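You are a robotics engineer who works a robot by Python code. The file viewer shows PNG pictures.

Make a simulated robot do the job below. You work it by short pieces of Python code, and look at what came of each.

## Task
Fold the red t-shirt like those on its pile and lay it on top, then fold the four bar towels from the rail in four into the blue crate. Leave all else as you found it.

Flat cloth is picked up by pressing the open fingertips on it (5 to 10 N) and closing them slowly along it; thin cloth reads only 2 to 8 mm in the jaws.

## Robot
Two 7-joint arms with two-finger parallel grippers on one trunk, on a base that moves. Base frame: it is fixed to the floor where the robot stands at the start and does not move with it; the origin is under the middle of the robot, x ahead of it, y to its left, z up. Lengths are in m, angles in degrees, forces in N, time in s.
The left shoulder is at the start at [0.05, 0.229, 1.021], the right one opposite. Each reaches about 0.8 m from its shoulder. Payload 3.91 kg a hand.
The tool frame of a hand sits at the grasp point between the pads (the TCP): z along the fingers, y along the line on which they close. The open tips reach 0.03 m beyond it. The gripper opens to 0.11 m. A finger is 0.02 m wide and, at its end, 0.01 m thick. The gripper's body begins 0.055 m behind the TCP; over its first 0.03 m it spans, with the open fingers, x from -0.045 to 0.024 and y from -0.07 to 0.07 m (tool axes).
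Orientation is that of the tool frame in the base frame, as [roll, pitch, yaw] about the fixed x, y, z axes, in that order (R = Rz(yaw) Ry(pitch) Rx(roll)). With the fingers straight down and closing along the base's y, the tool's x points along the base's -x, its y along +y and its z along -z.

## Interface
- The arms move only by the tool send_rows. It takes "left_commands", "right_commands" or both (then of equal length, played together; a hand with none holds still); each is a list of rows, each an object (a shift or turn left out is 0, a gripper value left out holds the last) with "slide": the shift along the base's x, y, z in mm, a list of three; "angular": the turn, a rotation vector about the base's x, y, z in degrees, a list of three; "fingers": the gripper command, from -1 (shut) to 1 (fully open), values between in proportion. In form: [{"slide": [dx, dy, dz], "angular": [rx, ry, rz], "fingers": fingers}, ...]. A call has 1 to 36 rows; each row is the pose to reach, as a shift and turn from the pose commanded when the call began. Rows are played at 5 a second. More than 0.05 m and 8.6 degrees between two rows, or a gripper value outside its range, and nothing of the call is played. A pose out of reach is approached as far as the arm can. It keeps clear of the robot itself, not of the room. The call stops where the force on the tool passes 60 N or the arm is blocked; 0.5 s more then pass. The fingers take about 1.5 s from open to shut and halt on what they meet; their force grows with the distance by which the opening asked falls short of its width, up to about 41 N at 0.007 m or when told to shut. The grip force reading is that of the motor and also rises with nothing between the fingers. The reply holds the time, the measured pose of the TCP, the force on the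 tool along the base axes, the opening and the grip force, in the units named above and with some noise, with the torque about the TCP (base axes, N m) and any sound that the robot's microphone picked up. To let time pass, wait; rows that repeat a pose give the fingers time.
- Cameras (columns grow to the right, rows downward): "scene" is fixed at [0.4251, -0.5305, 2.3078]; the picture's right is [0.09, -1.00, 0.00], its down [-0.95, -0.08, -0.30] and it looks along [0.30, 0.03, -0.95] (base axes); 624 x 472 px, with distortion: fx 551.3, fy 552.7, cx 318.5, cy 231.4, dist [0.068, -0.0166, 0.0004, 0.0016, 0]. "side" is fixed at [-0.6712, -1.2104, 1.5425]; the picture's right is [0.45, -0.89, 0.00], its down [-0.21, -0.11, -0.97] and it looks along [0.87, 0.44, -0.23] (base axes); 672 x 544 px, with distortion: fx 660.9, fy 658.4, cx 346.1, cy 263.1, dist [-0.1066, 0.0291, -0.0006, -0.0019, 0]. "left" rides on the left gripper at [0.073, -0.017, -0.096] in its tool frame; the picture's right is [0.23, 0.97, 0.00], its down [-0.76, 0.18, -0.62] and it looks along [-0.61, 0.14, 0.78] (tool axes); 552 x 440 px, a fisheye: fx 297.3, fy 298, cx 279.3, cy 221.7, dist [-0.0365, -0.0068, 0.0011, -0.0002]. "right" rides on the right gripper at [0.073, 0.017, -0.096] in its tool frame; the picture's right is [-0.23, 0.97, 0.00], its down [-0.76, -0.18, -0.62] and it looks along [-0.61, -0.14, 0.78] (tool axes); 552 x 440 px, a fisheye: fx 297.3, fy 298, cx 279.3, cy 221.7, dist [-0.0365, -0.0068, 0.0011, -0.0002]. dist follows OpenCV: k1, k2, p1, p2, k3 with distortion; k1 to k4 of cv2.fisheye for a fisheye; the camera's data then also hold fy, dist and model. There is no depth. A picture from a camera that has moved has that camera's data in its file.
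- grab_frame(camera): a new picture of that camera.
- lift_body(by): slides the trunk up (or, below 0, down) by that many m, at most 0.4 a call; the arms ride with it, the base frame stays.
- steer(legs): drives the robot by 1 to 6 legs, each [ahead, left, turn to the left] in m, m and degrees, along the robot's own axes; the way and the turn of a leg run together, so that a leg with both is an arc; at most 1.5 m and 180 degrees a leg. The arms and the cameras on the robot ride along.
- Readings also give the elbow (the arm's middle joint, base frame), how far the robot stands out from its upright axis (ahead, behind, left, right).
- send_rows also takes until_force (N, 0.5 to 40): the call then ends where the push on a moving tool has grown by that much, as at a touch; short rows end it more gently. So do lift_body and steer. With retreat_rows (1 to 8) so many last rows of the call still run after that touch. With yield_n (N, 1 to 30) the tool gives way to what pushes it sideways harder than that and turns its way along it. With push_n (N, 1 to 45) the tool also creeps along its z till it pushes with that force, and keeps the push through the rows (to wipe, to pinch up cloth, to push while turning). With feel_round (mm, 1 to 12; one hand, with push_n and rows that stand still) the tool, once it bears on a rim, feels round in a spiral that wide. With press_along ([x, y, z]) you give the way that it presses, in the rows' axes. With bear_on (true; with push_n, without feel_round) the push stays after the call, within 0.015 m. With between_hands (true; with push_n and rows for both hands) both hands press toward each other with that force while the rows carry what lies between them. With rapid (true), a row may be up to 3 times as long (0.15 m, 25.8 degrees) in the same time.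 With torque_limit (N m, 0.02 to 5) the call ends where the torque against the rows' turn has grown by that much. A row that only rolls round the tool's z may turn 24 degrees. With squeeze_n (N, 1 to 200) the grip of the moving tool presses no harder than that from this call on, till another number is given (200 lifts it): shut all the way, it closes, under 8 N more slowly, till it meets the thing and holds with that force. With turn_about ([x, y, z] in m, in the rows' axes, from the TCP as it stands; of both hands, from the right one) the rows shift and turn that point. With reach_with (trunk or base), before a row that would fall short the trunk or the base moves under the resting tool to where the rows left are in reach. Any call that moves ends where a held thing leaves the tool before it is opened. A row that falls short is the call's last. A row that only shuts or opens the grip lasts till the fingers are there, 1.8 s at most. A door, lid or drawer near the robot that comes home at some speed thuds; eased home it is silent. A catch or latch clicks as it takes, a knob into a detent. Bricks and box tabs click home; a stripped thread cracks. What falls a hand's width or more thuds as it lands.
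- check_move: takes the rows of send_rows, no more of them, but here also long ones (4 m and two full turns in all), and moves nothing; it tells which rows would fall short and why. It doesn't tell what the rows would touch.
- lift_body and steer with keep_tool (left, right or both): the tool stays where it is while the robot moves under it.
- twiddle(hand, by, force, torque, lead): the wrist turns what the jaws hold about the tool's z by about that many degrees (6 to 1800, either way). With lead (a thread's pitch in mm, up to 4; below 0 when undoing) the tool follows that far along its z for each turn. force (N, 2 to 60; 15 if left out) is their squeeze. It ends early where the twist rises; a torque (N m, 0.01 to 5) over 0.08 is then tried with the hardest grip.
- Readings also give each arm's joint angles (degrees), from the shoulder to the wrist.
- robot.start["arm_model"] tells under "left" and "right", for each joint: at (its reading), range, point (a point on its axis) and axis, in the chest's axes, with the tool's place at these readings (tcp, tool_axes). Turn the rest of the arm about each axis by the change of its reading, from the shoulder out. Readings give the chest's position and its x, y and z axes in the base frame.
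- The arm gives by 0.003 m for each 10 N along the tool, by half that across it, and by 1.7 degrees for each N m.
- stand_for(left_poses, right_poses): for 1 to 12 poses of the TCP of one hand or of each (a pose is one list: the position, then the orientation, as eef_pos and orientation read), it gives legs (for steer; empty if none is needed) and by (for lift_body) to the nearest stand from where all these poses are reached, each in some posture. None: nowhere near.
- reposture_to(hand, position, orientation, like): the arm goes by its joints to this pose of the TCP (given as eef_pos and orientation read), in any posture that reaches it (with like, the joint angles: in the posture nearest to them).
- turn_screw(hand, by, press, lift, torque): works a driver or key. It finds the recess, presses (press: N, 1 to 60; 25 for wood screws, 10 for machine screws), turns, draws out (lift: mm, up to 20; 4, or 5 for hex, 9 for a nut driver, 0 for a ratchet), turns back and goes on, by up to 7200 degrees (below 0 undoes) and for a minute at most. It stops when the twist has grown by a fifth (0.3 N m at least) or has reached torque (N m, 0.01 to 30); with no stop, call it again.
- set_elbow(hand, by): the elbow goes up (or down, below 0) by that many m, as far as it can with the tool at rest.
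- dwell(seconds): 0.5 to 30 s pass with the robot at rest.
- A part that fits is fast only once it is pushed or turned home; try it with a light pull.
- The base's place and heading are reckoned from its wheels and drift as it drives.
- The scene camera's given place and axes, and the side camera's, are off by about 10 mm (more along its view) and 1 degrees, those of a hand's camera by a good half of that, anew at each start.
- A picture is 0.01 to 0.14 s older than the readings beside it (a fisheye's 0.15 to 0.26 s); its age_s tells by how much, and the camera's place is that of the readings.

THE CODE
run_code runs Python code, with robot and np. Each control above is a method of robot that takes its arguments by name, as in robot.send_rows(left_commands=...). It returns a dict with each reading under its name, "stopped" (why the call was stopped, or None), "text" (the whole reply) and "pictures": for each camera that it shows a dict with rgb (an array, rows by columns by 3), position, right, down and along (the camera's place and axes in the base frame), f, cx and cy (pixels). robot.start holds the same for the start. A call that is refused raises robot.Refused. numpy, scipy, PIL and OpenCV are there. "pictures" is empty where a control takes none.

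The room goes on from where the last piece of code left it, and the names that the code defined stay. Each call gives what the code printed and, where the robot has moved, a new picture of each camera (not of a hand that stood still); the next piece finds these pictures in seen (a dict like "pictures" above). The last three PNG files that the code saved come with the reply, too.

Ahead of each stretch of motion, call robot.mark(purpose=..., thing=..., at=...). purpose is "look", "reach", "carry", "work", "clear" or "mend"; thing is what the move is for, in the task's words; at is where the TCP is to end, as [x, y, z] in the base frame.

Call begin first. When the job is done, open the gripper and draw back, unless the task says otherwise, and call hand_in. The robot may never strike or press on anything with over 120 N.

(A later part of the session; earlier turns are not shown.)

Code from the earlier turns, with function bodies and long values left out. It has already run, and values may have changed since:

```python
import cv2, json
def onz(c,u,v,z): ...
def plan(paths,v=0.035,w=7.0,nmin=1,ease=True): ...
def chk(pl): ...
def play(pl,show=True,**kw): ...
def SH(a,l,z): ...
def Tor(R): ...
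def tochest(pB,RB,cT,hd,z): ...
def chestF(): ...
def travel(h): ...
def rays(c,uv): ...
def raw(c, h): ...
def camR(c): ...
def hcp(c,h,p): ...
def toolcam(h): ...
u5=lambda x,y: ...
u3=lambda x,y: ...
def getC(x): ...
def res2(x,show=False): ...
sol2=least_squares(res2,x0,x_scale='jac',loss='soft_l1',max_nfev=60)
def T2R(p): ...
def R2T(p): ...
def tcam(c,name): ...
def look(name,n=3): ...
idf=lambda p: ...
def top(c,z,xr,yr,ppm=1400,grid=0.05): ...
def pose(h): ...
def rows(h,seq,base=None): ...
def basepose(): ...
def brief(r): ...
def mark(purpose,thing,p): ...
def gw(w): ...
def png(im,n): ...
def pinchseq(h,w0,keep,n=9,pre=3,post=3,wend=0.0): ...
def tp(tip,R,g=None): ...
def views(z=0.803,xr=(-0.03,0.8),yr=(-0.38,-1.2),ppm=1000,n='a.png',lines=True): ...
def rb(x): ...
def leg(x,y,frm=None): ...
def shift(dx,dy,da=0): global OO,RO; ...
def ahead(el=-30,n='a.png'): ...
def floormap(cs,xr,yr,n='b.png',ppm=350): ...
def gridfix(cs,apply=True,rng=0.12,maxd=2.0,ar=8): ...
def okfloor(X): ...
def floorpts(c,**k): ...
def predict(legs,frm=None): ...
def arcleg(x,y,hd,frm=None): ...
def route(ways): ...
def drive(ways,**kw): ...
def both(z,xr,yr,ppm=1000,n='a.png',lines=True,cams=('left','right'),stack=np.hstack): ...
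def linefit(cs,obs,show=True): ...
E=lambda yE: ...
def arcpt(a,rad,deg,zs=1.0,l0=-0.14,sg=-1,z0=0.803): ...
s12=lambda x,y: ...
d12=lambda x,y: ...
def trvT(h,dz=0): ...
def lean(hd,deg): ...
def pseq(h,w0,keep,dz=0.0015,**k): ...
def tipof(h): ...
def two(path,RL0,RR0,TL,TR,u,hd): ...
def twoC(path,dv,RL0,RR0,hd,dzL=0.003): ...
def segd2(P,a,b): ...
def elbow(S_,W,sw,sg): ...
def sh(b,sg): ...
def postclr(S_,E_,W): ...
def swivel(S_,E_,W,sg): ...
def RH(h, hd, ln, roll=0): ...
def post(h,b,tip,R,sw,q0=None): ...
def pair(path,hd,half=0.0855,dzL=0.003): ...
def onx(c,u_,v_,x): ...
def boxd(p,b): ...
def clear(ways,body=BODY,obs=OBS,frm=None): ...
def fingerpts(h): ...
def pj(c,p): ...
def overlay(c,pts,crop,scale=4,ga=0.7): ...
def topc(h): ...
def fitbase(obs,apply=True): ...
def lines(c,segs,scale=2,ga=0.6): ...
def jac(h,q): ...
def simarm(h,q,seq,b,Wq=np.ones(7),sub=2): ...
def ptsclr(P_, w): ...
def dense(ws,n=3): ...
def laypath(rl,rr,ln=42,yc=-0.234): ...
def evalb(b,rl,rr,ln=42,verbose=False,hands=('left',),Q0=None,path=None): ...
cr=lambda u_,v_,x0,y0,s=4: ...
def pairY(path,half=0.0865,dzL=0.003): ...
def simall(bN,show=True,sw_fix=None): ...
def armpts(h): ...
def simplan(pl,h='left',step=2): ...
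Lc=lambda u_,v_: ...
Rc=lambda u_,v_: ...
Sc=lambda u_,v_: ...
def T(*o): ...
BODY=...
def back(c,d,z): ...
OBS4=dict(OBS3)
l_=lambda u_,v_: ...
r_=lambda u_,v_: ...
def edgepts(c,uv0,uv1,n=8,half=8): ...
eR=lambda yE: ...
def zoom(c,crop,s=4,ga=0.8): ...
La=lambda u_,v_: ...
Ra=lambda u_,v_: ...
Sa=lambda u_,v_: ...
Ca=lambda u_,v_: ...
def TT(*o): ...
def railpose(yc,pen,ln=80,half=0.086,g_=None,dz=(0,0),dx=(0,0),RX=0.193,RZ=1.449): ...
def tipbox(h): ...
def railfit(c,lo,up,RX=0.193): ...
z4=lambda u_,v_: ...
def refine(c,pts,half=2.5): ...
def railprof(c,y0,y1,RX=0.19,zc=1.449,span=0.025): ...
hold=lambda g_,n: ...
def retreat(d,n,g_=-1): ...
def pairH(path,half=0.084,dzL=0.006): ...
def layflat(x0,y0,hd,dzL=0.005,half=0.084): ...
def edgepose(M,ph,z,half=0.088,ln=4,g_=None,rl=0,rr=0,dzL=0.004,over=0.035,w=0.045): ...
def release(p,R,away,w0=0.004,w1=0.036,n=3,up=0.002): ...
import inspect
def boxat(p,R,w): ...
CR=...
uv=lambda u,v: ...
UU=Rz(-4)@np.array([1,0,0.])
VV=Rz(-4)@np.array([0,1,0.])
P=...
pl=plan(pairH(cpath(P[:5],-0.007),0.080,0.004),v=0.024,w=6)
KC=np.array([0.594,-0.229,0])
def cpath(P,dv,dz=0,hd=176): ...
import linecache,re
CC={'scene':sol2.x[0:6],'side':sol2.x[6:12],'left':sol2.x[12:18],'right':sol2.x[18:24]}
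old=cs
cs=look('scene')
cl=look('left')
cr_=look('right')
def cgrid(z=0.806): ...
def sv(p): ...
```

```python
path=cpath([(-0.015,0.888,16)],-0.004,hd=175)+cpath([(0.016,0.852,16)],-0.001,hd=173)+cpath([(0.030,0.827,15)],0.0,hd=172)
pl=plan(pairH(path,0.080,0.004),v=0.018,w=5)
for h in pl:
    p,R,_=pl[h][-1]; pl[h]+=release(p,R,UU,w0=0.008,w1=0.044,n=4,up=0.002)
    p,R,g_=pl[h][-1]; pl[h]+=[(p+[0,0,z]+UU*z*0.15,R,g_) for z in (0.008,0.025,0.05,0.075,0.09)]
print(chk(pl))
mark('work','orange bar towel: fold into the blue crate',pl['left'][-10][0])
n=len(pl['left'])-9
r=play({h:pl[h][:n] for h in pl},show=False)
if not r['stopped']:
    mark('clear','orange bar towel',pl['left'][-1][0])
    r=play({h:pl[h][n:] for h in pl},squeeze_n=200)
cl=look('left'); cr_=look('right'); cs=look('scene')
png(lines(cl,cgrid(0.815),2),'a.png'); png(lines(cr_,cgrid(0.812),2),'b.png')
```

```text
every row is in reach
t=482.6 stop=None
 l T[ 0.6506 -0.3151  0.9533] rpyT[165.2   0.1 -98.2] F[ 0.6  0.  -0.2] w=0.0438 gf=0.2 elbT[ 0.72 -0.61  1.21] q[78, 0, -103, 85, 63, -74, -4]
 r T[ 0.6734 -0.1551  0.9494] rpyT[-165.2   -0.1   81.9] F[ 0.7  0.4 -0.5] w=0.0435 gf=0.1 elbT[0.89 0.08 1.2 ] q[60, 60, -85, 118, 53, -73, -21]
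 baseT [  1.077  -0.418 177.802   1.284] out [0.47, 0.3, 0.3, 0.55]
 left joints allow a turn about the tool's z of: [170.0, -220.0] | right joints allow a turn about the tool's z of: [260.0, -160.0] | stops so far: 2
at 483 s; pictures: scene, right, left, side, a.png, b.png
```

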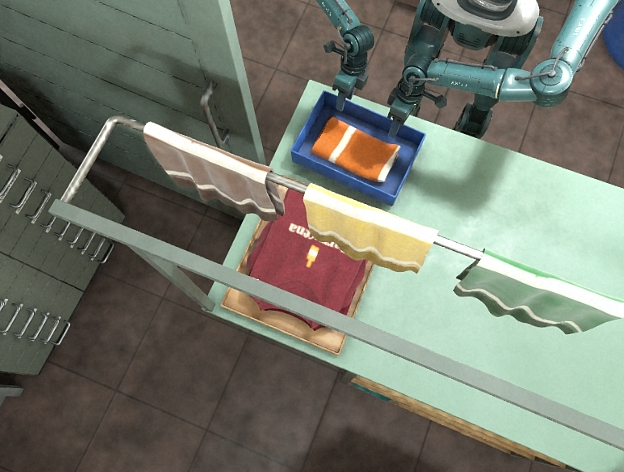

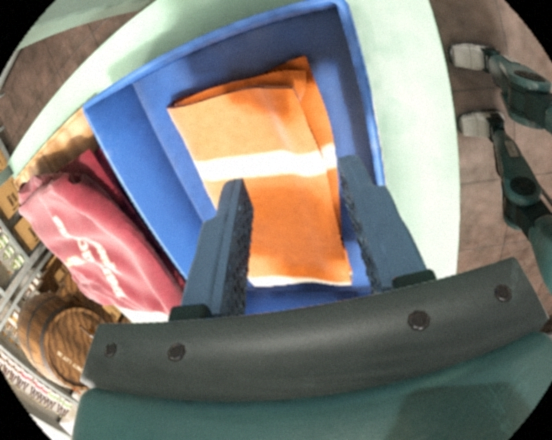

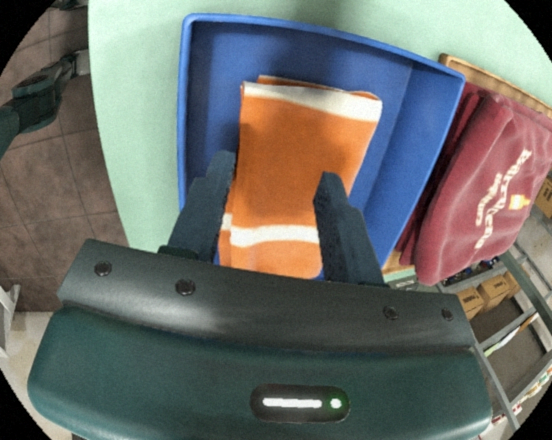

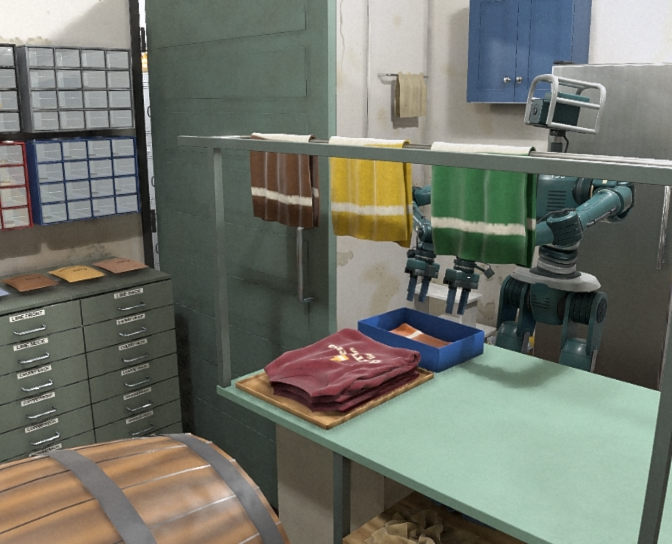

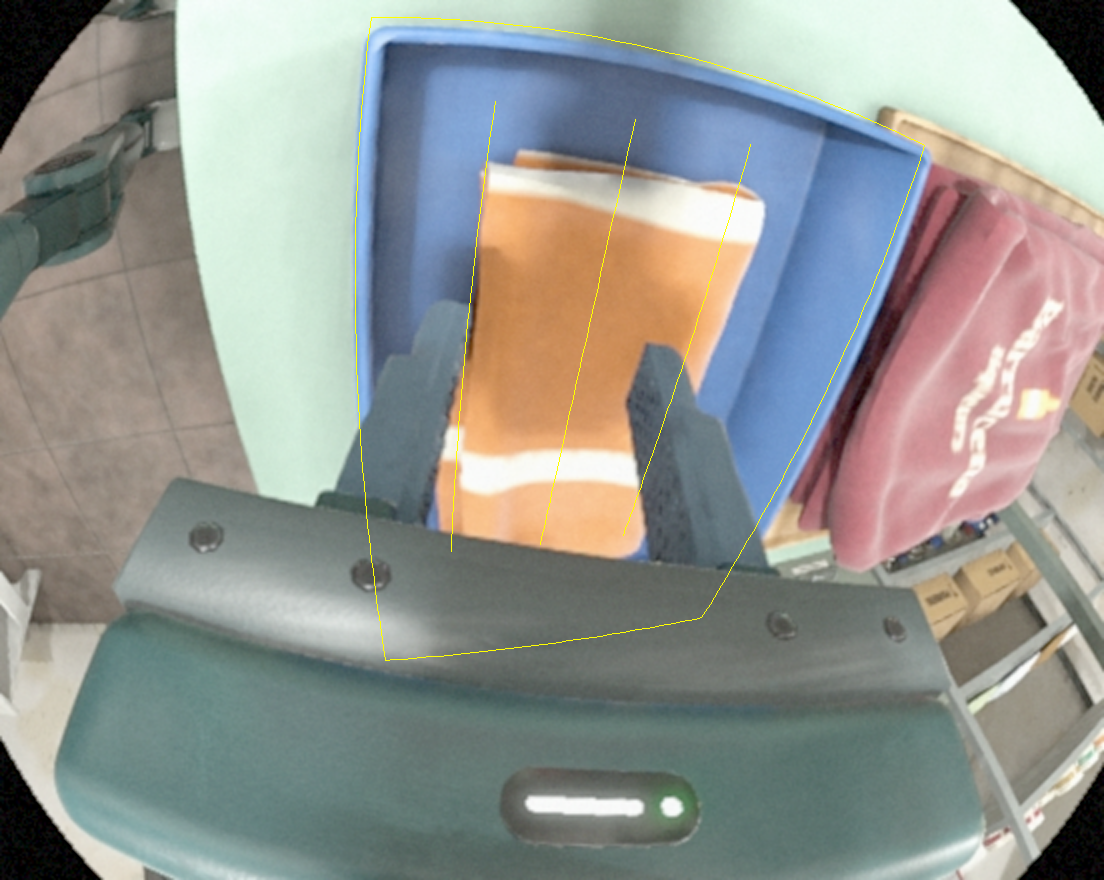

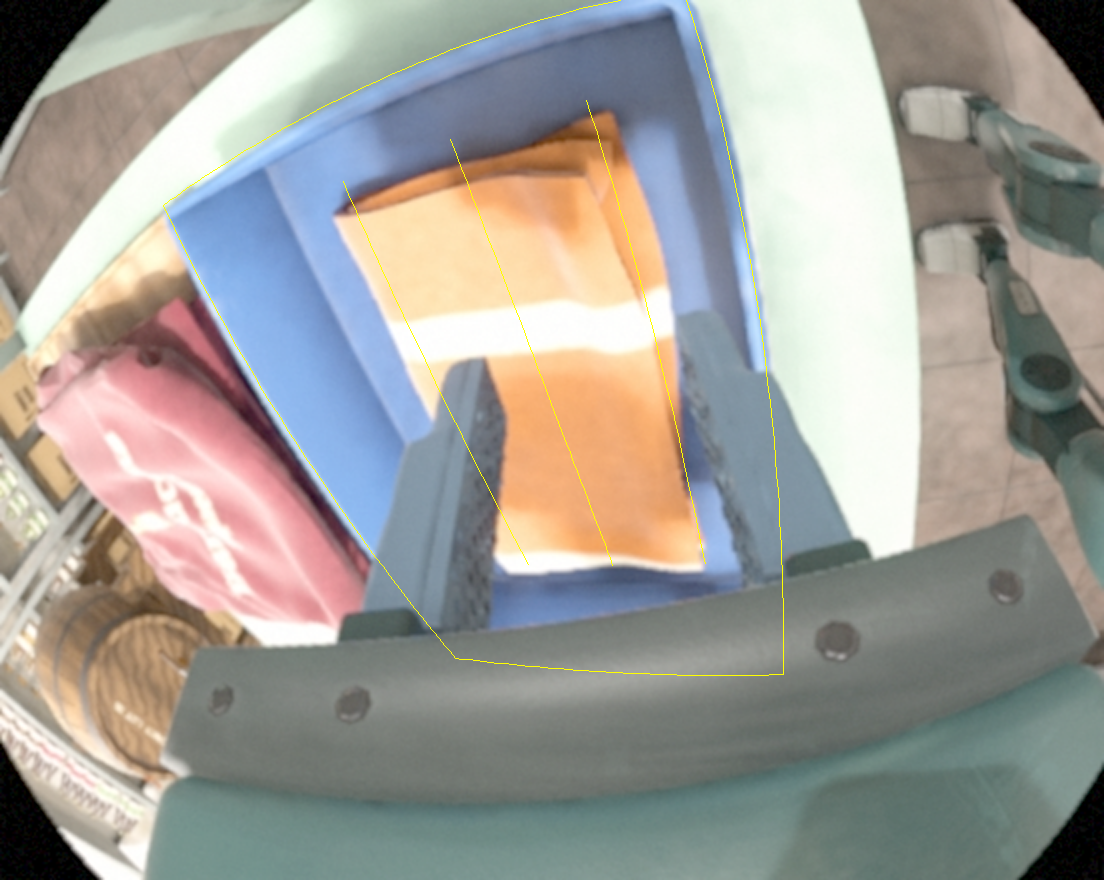

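```python
OBS4['ped']=(0.18,0.772,-0.41,0)
ways=[(1.075,-0.55,178),(0.957,-0.71,177)]
clear(ways,BODY[:1],OBS4)
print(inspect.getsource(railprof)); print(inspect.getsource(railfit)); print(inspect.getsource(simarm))
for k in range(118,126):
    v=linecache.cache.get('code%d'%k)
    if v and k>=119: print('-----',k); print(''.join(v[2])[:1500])
```

```text
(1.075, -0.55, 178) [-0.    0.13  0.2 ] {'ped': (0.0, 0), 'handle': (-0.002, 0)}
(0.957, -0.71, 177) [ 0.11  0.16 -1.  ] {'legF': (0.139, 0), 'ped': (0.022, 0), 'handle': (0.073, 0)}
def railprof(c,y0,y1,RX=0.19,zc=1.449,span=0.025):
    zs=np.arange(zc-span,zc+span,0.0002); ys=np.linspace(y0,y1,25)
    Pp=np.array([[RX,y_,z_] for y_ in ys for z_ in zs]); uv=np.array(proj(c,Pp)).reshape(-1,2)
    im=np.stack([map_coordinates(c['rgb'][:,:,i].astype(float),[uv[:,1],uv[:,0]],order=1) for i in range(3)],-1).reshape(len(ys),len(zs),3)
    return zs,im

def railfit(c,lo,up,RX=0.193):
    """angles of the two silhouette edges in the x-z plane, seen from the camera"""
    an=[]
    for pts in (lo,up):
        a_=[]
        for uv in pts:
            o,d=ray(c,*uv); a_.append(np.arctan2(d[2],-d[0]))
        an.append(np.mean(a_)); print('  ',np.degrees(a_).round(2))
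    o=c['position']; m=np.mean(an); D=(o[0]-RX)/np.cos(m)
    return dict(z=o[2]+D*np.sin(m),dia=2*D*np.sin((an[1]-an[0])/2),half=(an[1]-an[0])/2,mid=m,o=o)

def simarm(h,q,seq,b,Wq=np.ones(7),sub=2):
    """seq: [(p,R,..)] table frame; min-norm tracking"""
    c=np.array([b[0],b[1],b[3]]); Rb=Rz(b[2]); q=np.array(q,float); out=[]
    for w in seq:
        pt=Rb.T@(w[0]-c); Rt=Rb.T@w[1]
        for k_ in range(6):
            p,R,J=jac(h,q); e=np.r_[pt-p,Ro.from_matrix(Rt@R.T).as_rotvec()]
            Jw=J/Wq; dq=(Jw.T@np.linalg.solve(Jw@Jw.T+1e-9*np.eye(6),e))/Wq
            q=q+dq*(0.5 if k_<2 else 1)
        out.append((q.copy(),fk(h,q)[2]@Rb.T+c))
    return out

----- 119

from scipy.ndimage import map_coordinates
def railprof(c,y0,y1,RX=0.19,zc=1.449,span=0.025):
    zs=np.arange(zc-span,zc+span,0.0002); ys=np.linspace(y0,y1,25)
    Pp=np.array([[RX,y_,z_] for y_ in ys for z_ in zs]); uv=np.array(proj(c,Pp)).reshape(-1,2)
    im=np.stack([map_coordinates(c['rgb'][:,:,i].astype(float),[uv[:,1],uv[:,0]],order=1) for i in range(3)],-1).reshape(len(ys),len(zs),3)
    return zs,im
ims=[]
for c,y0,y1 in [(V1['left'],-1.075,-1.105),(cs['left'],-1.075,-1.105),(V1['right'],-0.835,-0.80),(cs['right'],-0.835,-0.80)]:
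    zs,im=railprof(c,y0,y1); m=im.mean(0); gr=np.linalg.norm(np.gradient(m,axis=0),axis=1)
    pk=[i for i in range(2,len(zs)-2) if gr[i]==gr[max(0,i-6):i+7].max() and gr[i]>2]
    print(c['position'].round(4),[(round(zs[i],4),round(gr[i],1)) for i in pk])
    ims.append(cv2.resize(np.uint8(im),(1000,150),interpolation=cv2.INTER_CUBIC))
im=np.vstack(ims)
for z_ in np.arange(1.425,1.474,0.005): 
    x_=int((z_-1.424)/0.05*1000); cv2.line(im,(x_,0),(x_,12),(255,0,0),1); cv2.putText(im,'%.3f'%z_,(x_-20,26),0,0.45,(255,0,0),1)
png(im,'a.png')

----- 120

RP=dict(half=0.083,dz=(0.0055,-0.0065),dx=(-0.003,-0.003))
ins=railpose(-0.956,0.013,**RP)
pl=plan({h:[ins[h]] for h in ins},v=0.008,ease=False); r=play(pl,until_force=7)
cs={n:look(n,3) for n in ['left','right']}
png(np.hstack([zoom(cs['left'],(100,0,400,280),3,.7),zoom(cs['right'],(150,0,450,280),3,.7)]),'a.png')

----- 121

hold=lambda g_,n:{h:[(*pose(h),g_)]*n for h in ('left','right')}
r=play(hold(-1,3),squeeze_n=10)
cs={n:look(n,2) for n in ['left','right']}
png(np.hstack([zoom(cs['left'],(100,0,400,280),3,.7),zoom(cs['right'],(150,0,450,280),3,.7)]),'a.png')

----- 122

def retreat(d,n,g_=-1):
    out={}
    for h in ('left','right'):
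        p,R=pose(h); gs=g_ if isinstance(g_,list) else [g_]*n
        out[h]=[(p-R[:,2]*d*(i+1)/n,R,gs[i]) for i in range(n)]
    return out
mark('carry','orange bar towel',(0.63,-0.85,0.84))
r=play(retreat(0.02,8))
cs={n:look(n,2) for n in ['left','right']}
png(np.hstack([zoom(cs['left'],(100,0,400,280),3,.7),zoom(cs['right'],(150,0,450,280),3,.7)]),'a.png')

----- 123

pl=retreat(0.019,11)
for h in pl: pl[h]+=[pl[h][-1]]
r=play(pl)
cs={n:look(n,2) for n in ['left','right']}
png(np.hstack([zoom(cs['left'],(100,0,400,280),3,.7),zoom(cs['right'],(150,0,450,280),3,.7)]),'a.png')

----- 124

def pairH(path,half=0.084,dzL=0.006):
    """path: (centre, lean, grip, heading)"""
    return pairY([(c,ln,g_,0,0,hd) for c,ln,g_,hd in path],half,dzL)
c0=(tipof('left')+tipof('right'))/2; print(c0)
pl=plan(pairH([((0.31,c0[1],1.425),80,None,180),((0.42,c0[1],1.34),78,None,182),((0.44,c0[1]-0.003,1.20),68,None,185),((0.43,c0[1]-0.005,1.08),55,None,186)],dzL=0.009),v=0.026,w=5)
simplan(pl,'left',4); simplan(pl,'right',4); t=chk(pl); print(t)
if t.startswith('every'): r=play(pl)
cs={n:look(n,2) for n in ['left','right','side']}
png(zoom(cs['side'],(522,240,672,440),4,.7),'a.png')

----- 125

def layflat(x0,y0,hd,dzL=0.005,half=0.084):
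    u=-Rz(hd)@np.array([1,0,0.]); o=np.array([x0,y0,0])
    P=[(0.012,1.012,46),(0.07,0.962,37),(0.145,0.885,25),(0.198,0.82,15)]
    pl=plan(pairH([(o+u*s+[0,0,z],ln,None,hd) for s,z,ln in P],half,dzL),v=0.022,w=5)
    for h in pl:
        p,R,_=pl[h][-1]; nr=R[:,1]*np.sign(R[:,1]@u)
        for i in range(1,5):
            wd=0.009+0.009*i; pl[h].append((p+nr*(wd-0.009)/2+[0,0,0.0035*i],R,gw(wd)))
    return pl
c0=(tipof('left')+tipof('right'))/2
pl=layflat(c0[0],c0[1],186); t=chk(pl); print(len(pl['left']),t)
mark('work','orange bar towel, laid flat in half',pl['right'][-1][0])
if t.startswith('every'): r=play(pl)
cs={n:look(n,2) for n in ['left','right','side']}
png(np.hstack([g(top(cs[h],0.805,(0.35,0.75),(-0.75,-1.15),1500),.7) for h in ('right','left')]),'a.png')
at 483 s; pictures: none, as the robot has not moved
```

```python
mark('reach','green bar towel',(0.27,-0.743,1.46))
r=drive([(1.079,-0.55,178),(0.957,-0.71,177)])
print(tipof('left'),tipof('right'))
cl=look('left'); cr_=look('right'); cs=look('scene')
segs=[(CR[i],CR[(i+1)%4]) for i in range(4)]+[((0.775,0,0.799),(0.775,-1.148,0.799)),((0.775,-1.148,0.799),(0,-1.148,0.799))]
png(lines(cl,segs,2),'a.png'); png(lines(cr_,segs,2),'b.png')
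```

```text
[[-0.007, 0.132, 0.198], [0.115, 0.165, -1.0]]
odo vs commanded [ 0.     0.004 -0.157]
t=486.2 stop=None
 l T[ 0.5317 -0.6066  0.9531] rpyT[165.2   0.1 -98.8] F[ 0.8 -0.3 -0.3] w=0.0438 gf=0.0 elbT[ 0.59 -0.91  1.21] q[78, 0, -103, 85, 63, -74, -4]
 r T[ 0.5562 -0.4471  0.949 ] rpyT[-165.2    0.    81.3] F[ 0.5  0.2 -0.8] w=0.0435 gf=0.1 elbT[ 0.78 -0.22  1.2 ] q[60, 60, -85, 118, 53, -73, -21]
 baseT [  0.957  -0.714 177.157   1.284] out [0.47, 0.3, 0.3, 0.55]
 stops so far: 2
[ 0.5241 -0.6054  0.9241] [ 0.5486 -0.4459  0.92  ]
at 486 s; pictures: scene, right, left, side, a.png, b.png
```

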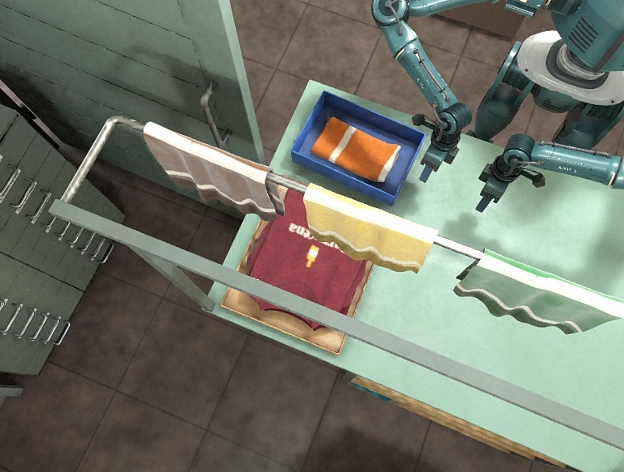

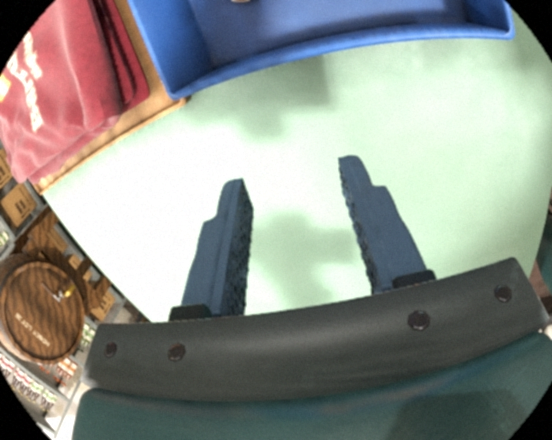

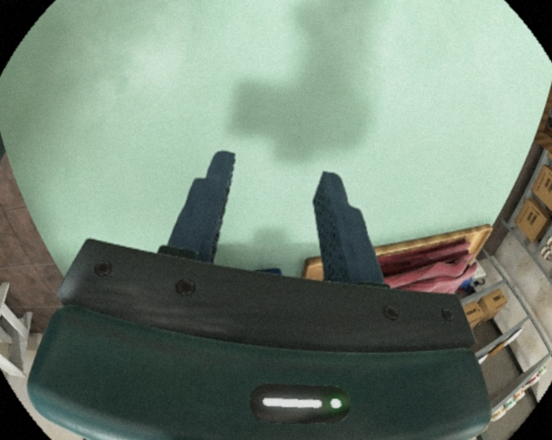

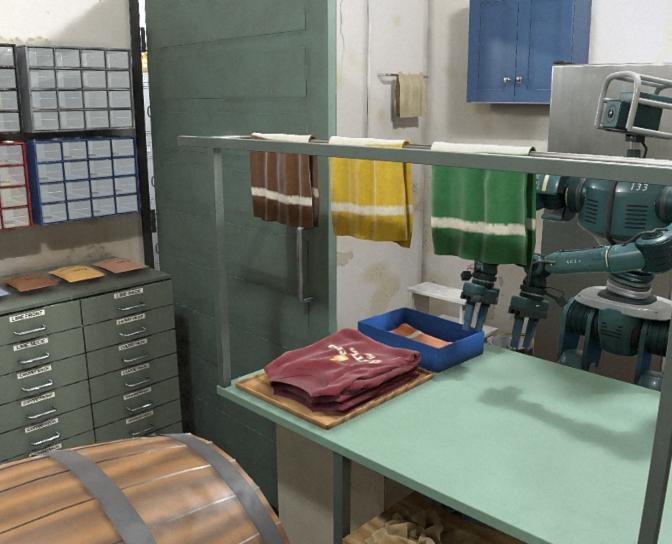

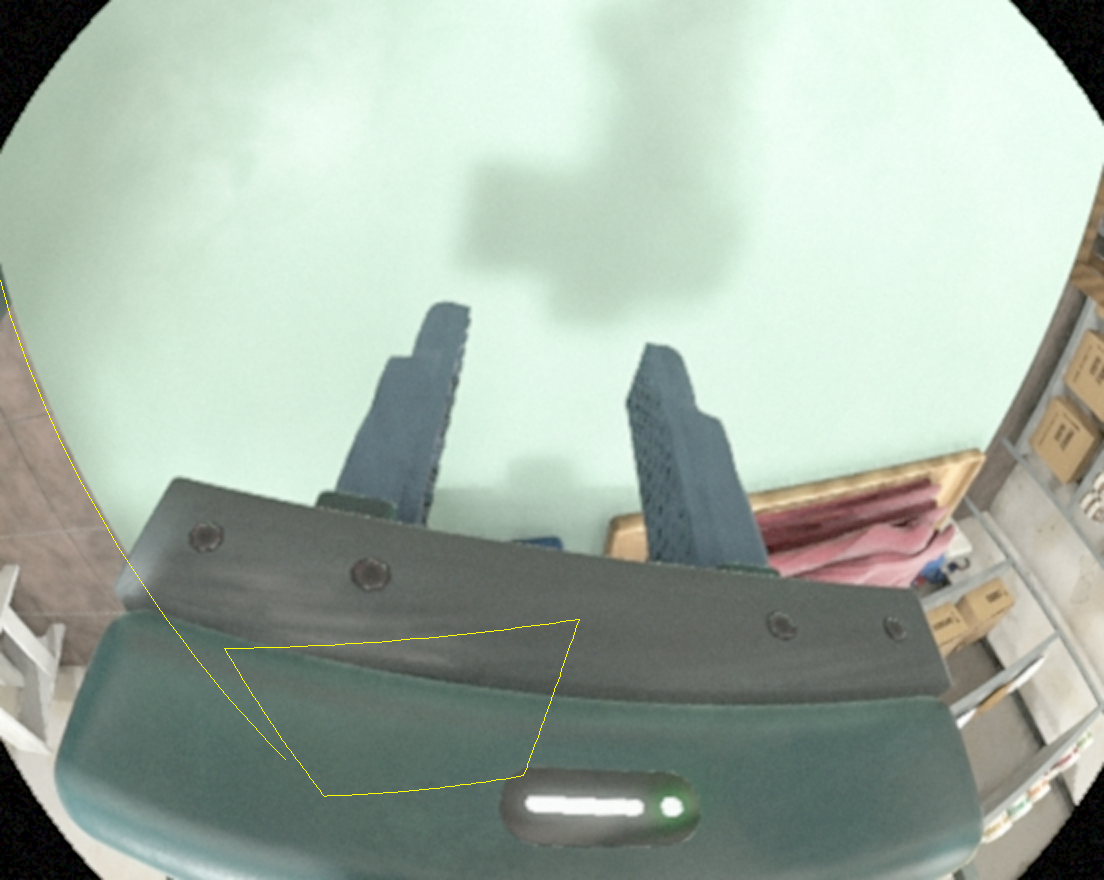

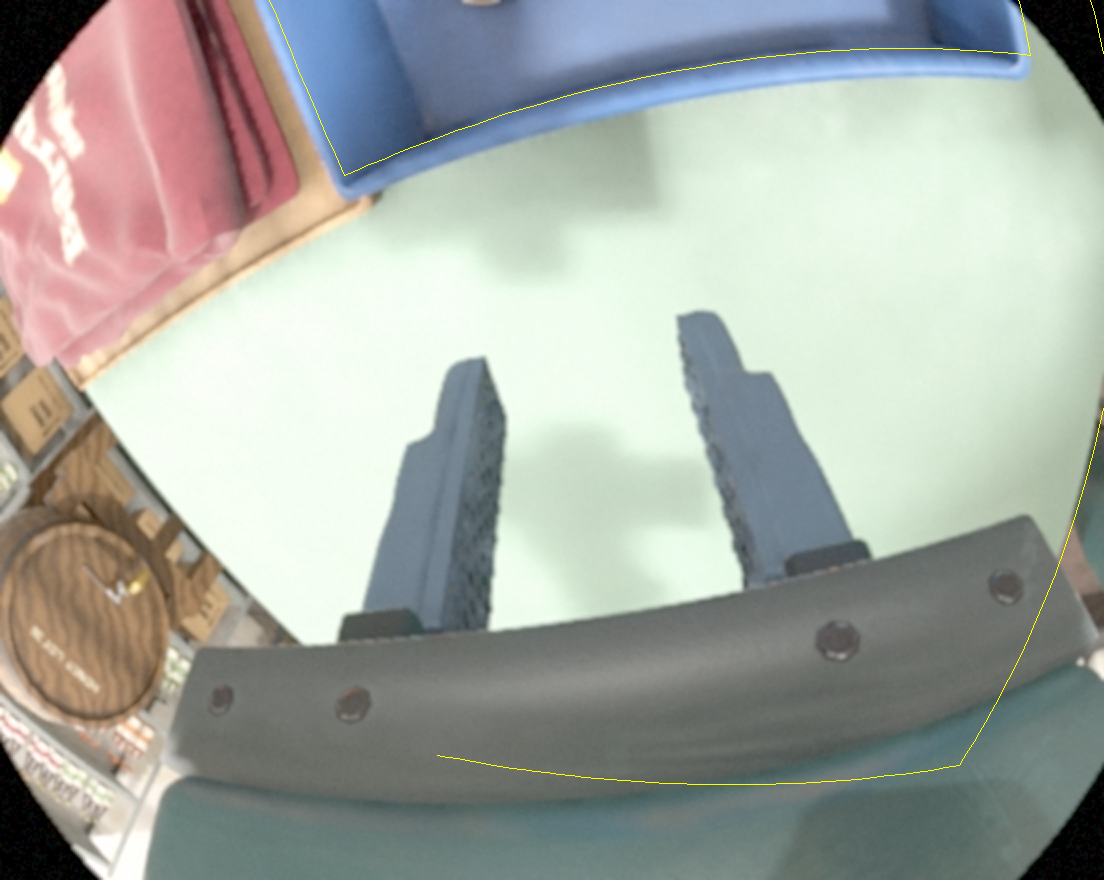

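```python
shift(0,0.005,0)
RP=dict(half=0.083,dz=(0.0055,-0.0065),dx=(-0.003,-0.003))
g4=gw(0.04)
pa=pairH([((0.49,-0.57,1.06),32,g4,176),((0.36,-0.65,1.34),68,g4,179)],0.085,0.008)
pre=railpose(-0.66,-0.05,g_=g4,**RP)
for h in pa: pa[h].append(pre[h])
pl=plan(pa,v=0.04,w=7.5); t=chk(pl); print(len(pl['left']),t); simplan(pl,'left',4); simplan(pl,'right',4)
if t.startswith('every'):
    r=play(pl)
    cl=look('left'); cr_=look('right'); cs=look('scene')
    rs=[((0.193,-0.3,1.449+d),(0.193,-1.1,1.449+d)) for d in (-0.008,0.008)]
    png(lines(cl,rs,2),'a.png'); png(lines(cr_,rs,2),'b.png')
    png(lines(cs,[((0.193+d,-0.3,1.449),(0.193+d,-1.1,1.449)) for d in (-0.008,0.008)]+tipbox('left')+tipbox('right'),5)[900:1700,2150:3120],'c.png')
```

```text
18 every row is in reach
l 0 [  79.    1. -103.   88.   62.  -76.   -2.] [ 0.592 -0.908  1.222] [ 0.58 -0.62  1.15] 92 [1.169 0.993 0.986 0.766 0.725 0.822]
l 4 [ 94.  12. -98. 106.  58. -85.   7.] [ 0.586 -0.963  1.3  ] [ 0.6  -0.67  1.26] 97 [1.169 1.037 1.03  0.815 0.745 0.858]
l 8 [106.  21. -93. 111.  55. -88.   2.] [ 0.606 -1.012  1.367] [ 0.6  -0.71  1.36] 101 [1.169 1.089 1.082 0.847 0.757 0.881]
l 12 [115.  24. -92. 103.  47. -82.  -7.] [ 0.626 -1.031  1.404] [ 0.56 -0.74  1.43] 102 [1.169 1.116 1.109 0.847 0.751 0.877]
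l 16 [117.  17. -91.  74.  42. -66. -20.] [ 0.622 -0.991  1.42 ] [ 0.47 -0.74  1.5 ] 101 [1.169 1.08  1.073 0.798 0.716 0.836]
l 17 [117.  15. -91.  69.  41. -63. -22.] [ 0.62  -0.982  1.42 ] [ 0.46 -0.74  1.5 ] 100 [1.169 1.071 1.064 0.79  0.711 0.83 ]
r 0 [ 61.  59. -84. 119.  52. -74. -20.] [ 0.777 -0.214  1.202] [ 0.61 -0.45  1.15] 88 
r 4 [ 73.  55. -78. 127.  50. -84. -18.] [ 0.744 -0.226  1.231] [ 0.61 -0.5   1.25] 82 
r 8 [ 86.  44. -72. 123.  47. -90. -18.] [ 0.694 -0.263  1.272] [ 0.6  -0.54  1.35] 80 
r 12 [ 95.  34. -70. 108.  38. -84. -24.] [ 0.662 -0.305  1.315] [ 0.57 -0.57  1.42] 79 
r 16 [102.  22. -70.  78.  33. -66. -35.] [ 0.636 -0.365  1.35 ] [ 0.47 -0.58  1.48] 77 
r 17 [102.  20. -70.  73.  33. -63. -37.] [ 0.633 -0.375  1.354] [ 0.46 -0.58  1.49] 77 
t=490.9 stop=None
 l T[ 0.2679 -0.7435  1.468 ] rpyT[ 99.8   0.1 -90.2] F[ 0.4 -0.3 -1.7] w=0.0399 gf=0.1 elbT[ 0.62 -0.98  1.42] q[116, 15, -91, 69, 41, -63, -22]
 r T[ 0.2686 -0.5771  1.4561] rpyT[-99.8  -0.1  90.1] F[ 3.1 -0.2 -2.5] w=0.0396 gf=0.0 elbT[ 0.63 -0.38  1.35] q[102, 20, -70, 73, 32, -63, -37]
 baseT [  0.956  -0.71  177.162   1.283] out [0.73, 0.3, 0.35, 0.39]
 left joints allow a turn about the tool's z of: [170.0, -250.0] | right joints allow a turn about the tool's z of: [260.0, -170.0] | stops so far: 2
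at 491 s; pictures: scene, right, left, side, a.png, b.png, c.png
```

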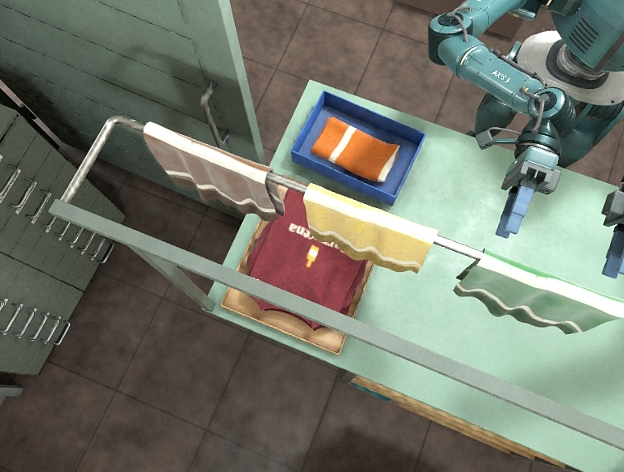

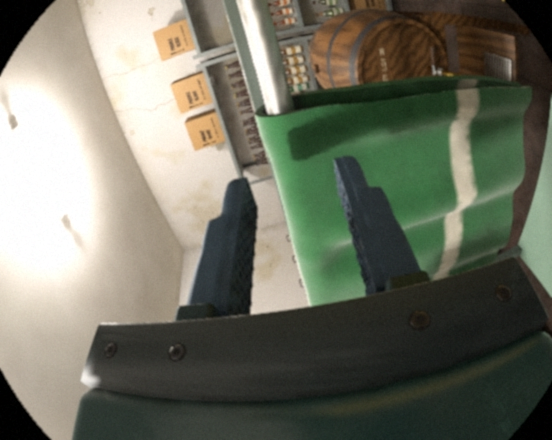

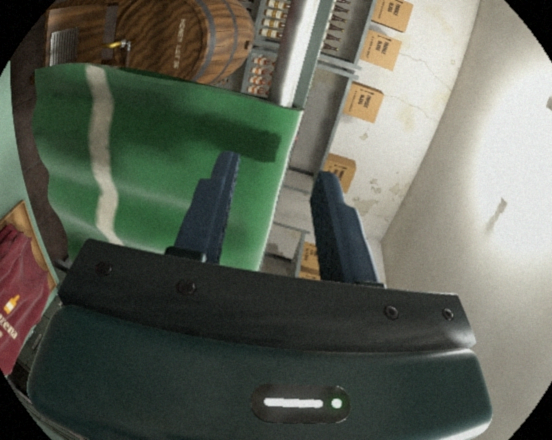

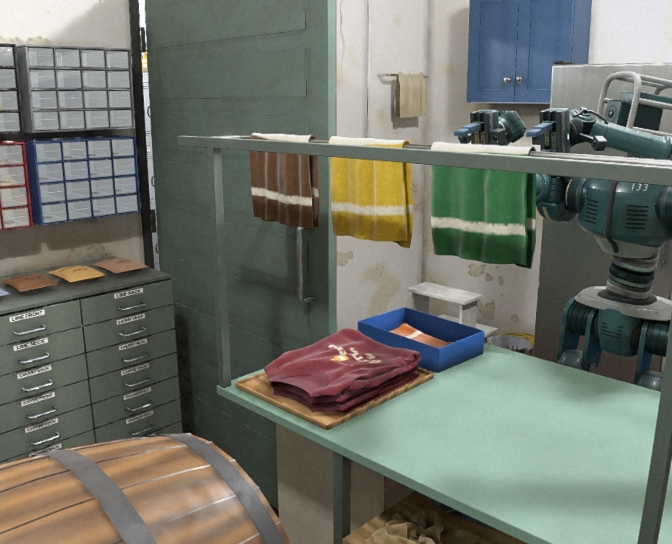

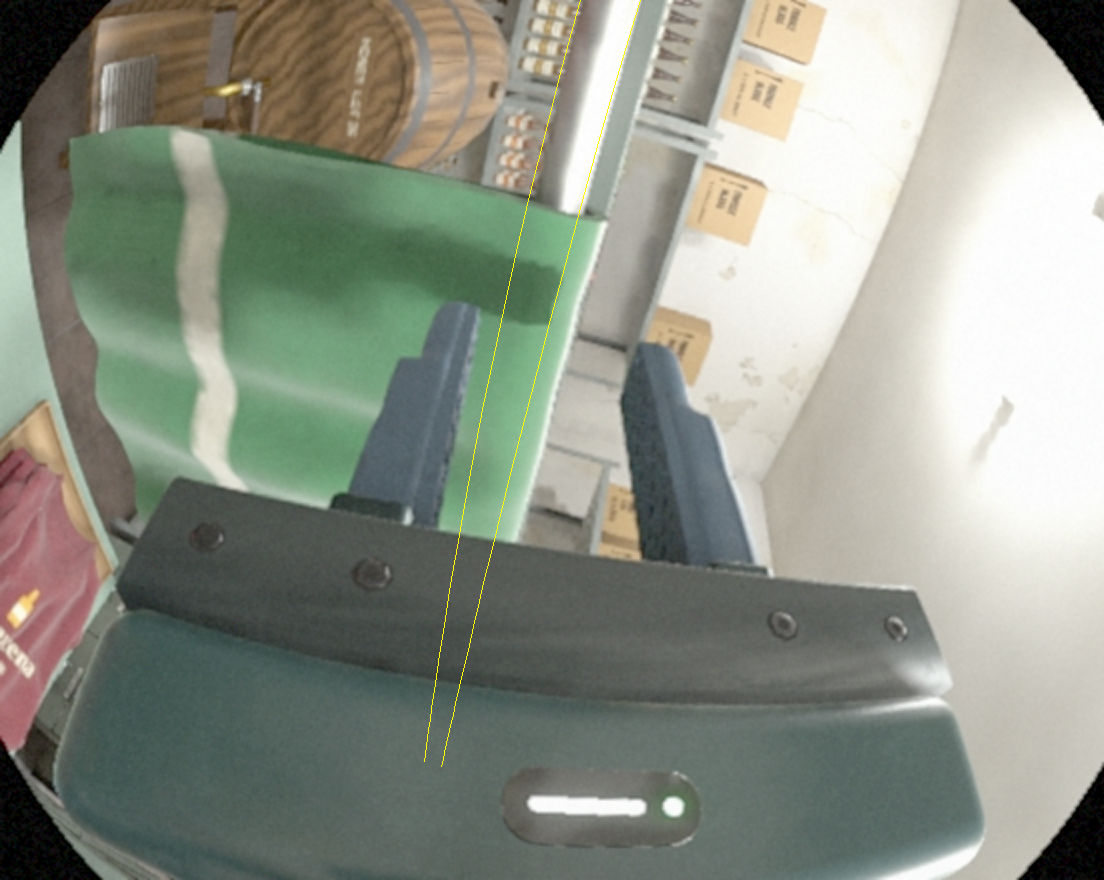

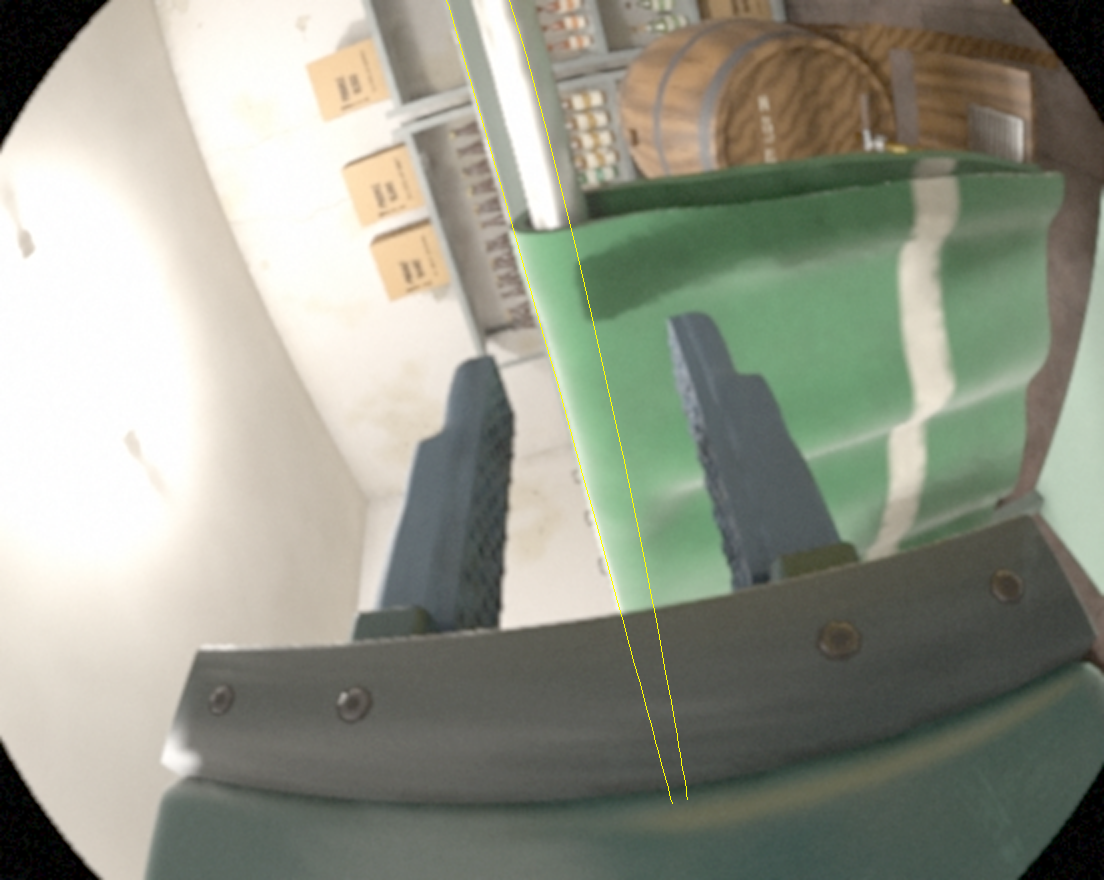

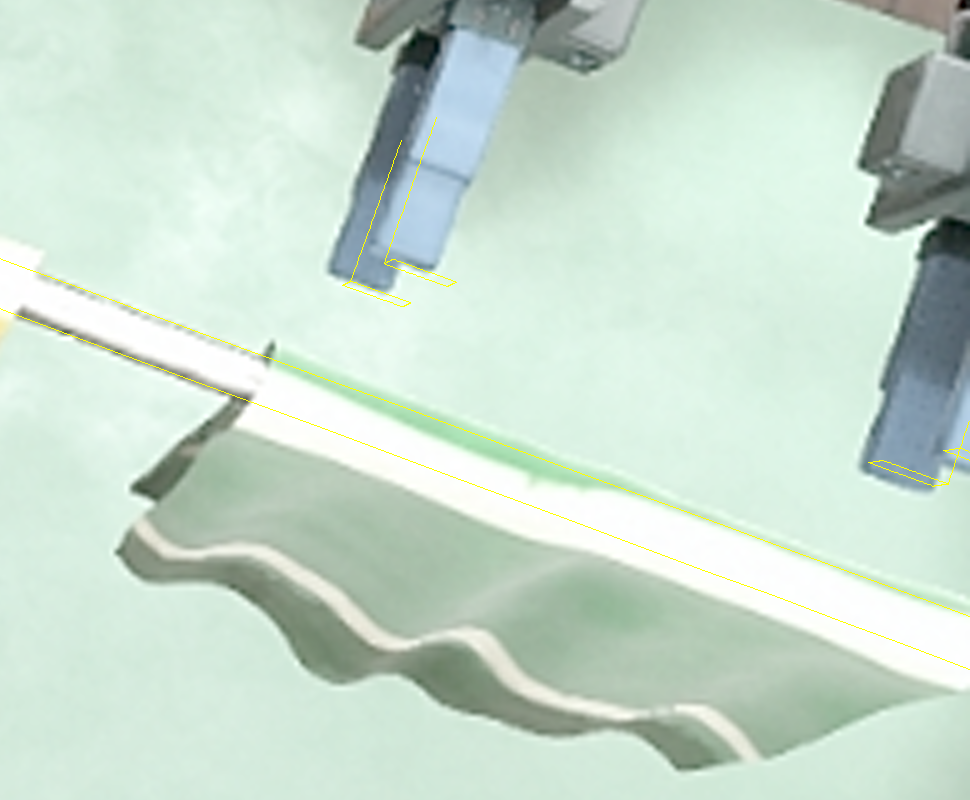

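```python
def railz(items):
    ims=[]
    for c,y0,y1 in items:
        zs,im=railprof(c,y0,y1,RX=0.193); m=im.mean(0); gr=np.linalg.norm(np.gradient(m,axis=0),axis=1)
        pk=[i for i in range(2,len(zs)-2) if gr[i]==gr[max(0,i-6):i+7].max() and gr[i]>2]
        print(c['position'].round(4),[(float(round(zs[i],4)),float(round(gr[i],1))) for i in pk])
        ims.append(cv2.resize(np.uint8(im),(1000,150),interpolation=cv2.INTER_CUBIC))
    im=np.vstack(ims)
    for z_ in np.arange(1.425,1.474,0.005): 
        x_=int((z_-1.424)/0.05*1000); cv2.line(im,(x_,0),(x_,12),(255,0,0),1); cv2.putText(im,'%.3f'%z_,(x_-20,26),0,0.45,(255,0,0),1)
    return im
print('edges',onx(cl,281,106,0.204),onx(cr_,272,115,0.204))
png(railz([(cl,-0.785,-0.815),(cr_,-0.535,-0.505)]),'a.png')
print('bottoms',onx(cl,35,70,0.205),onx(cr_,531,87,0.205), 'stripe', onx(cl,96,65,0.205),onx(cr_,469,88,0.205),onx(cr_,468,79,0.18))
png(zoom(cr_,(420,55,552,125),8,0.6),'b.png')
```

```text
edges [ 0.204  -0.7708  1.4532] [ 0.204  -0.5535  1.4493]
[ 0.3695 -0.8191  1.4673] [(1.425, 4.1), (1.4296, 9.1), (1.4316, 4.7), (1.435, 2.8), (1.4382, 3.9), (1.4418, 7.4), (1.45, 19.2), (1.4578, 34.2), (1.4644, 20.0)]
[ 0.358  -0.505   1.4613] [(1.427, 6.1), (1.4294, 6.3), (1.432, 9.5), (1.435, 4.9), (1.443, 19.4), (1.451, 32.4), (1.4568, 18.8), (1.4584, 21.6), (1.4618, 2.2), (1.4674, 3.5)]
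bottoms [ 0.205  -0.7734  1.2357] [ 0.205  -0.5617  1.224 ] stripe [ 0.205  -0.7779  1.3178] [ 0.205  -0.5593  1.3115] [ 0.18   -0.5604  1.288 ]
at 491 s; pictures: a.png, b.png
```

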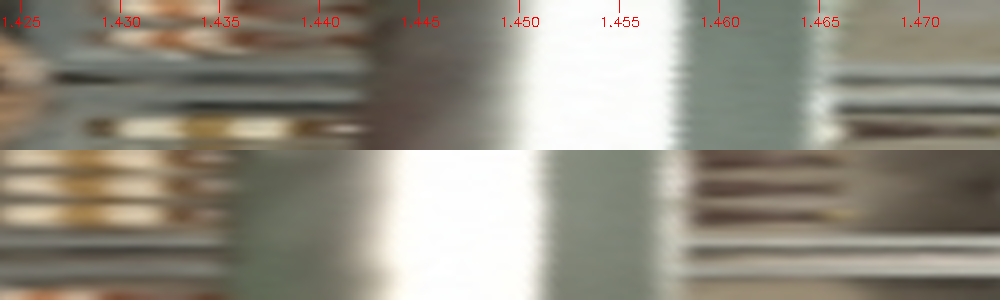

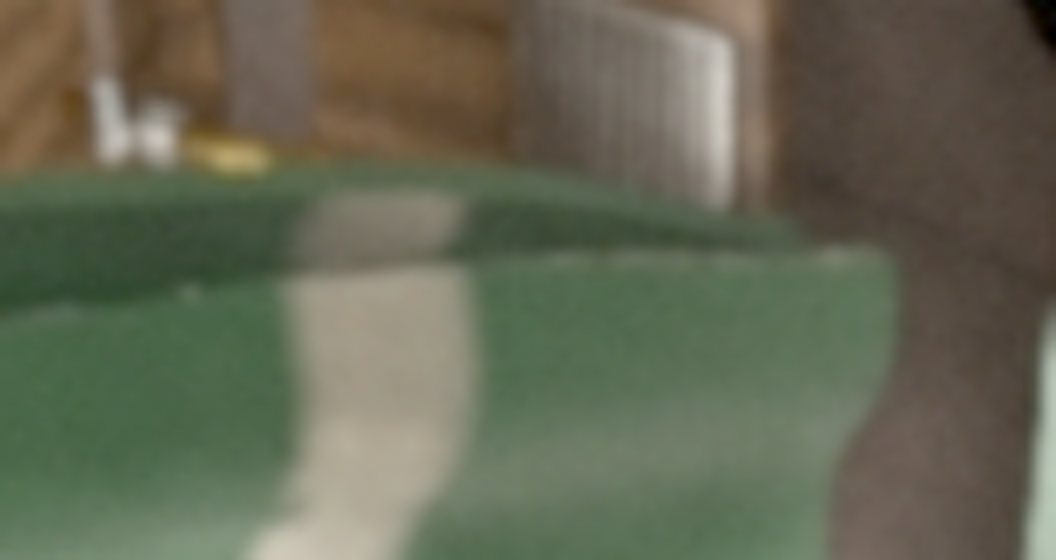

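```python
cd=look('side',5); cs=look('scene',5)
png(zoom(cd,(320,130,550,280),6,0.7),'a.png')
f=lambda u,v:((2150+u)/5-0.5,(900+v)/5-0.5)
print('F stripe',TT((cs,*f(188,447)),(cr_,469,88)),'N stripe',TT((cs,*f(137,522)),(cr_,468,78.5)))
print('F corner',TT((cs,*f(133,490)),(cr_,531,87)))
png(zoom(cs,(130,110,624,340),3,1.6),'b.png')
png(np.hstack([zoom(cl,(250,80,330,200),7,0.9),zoom(cr_,(230,80,310,200),7,0.9)]),'c.png')
```

```text
F stripe (array([ 0.208, -0.556,  1.314]), array([0.0022, 0.0022])) N stripe (array([ 0.182, -0.554,  1.29 ]), array([0.0052, 0.0052]))
F corner (array([ 0.21 , -0.556,  1.232]), array([0.0036, 0.0036]))
at 491 s; pictures: a.png, b.png, c.png
```

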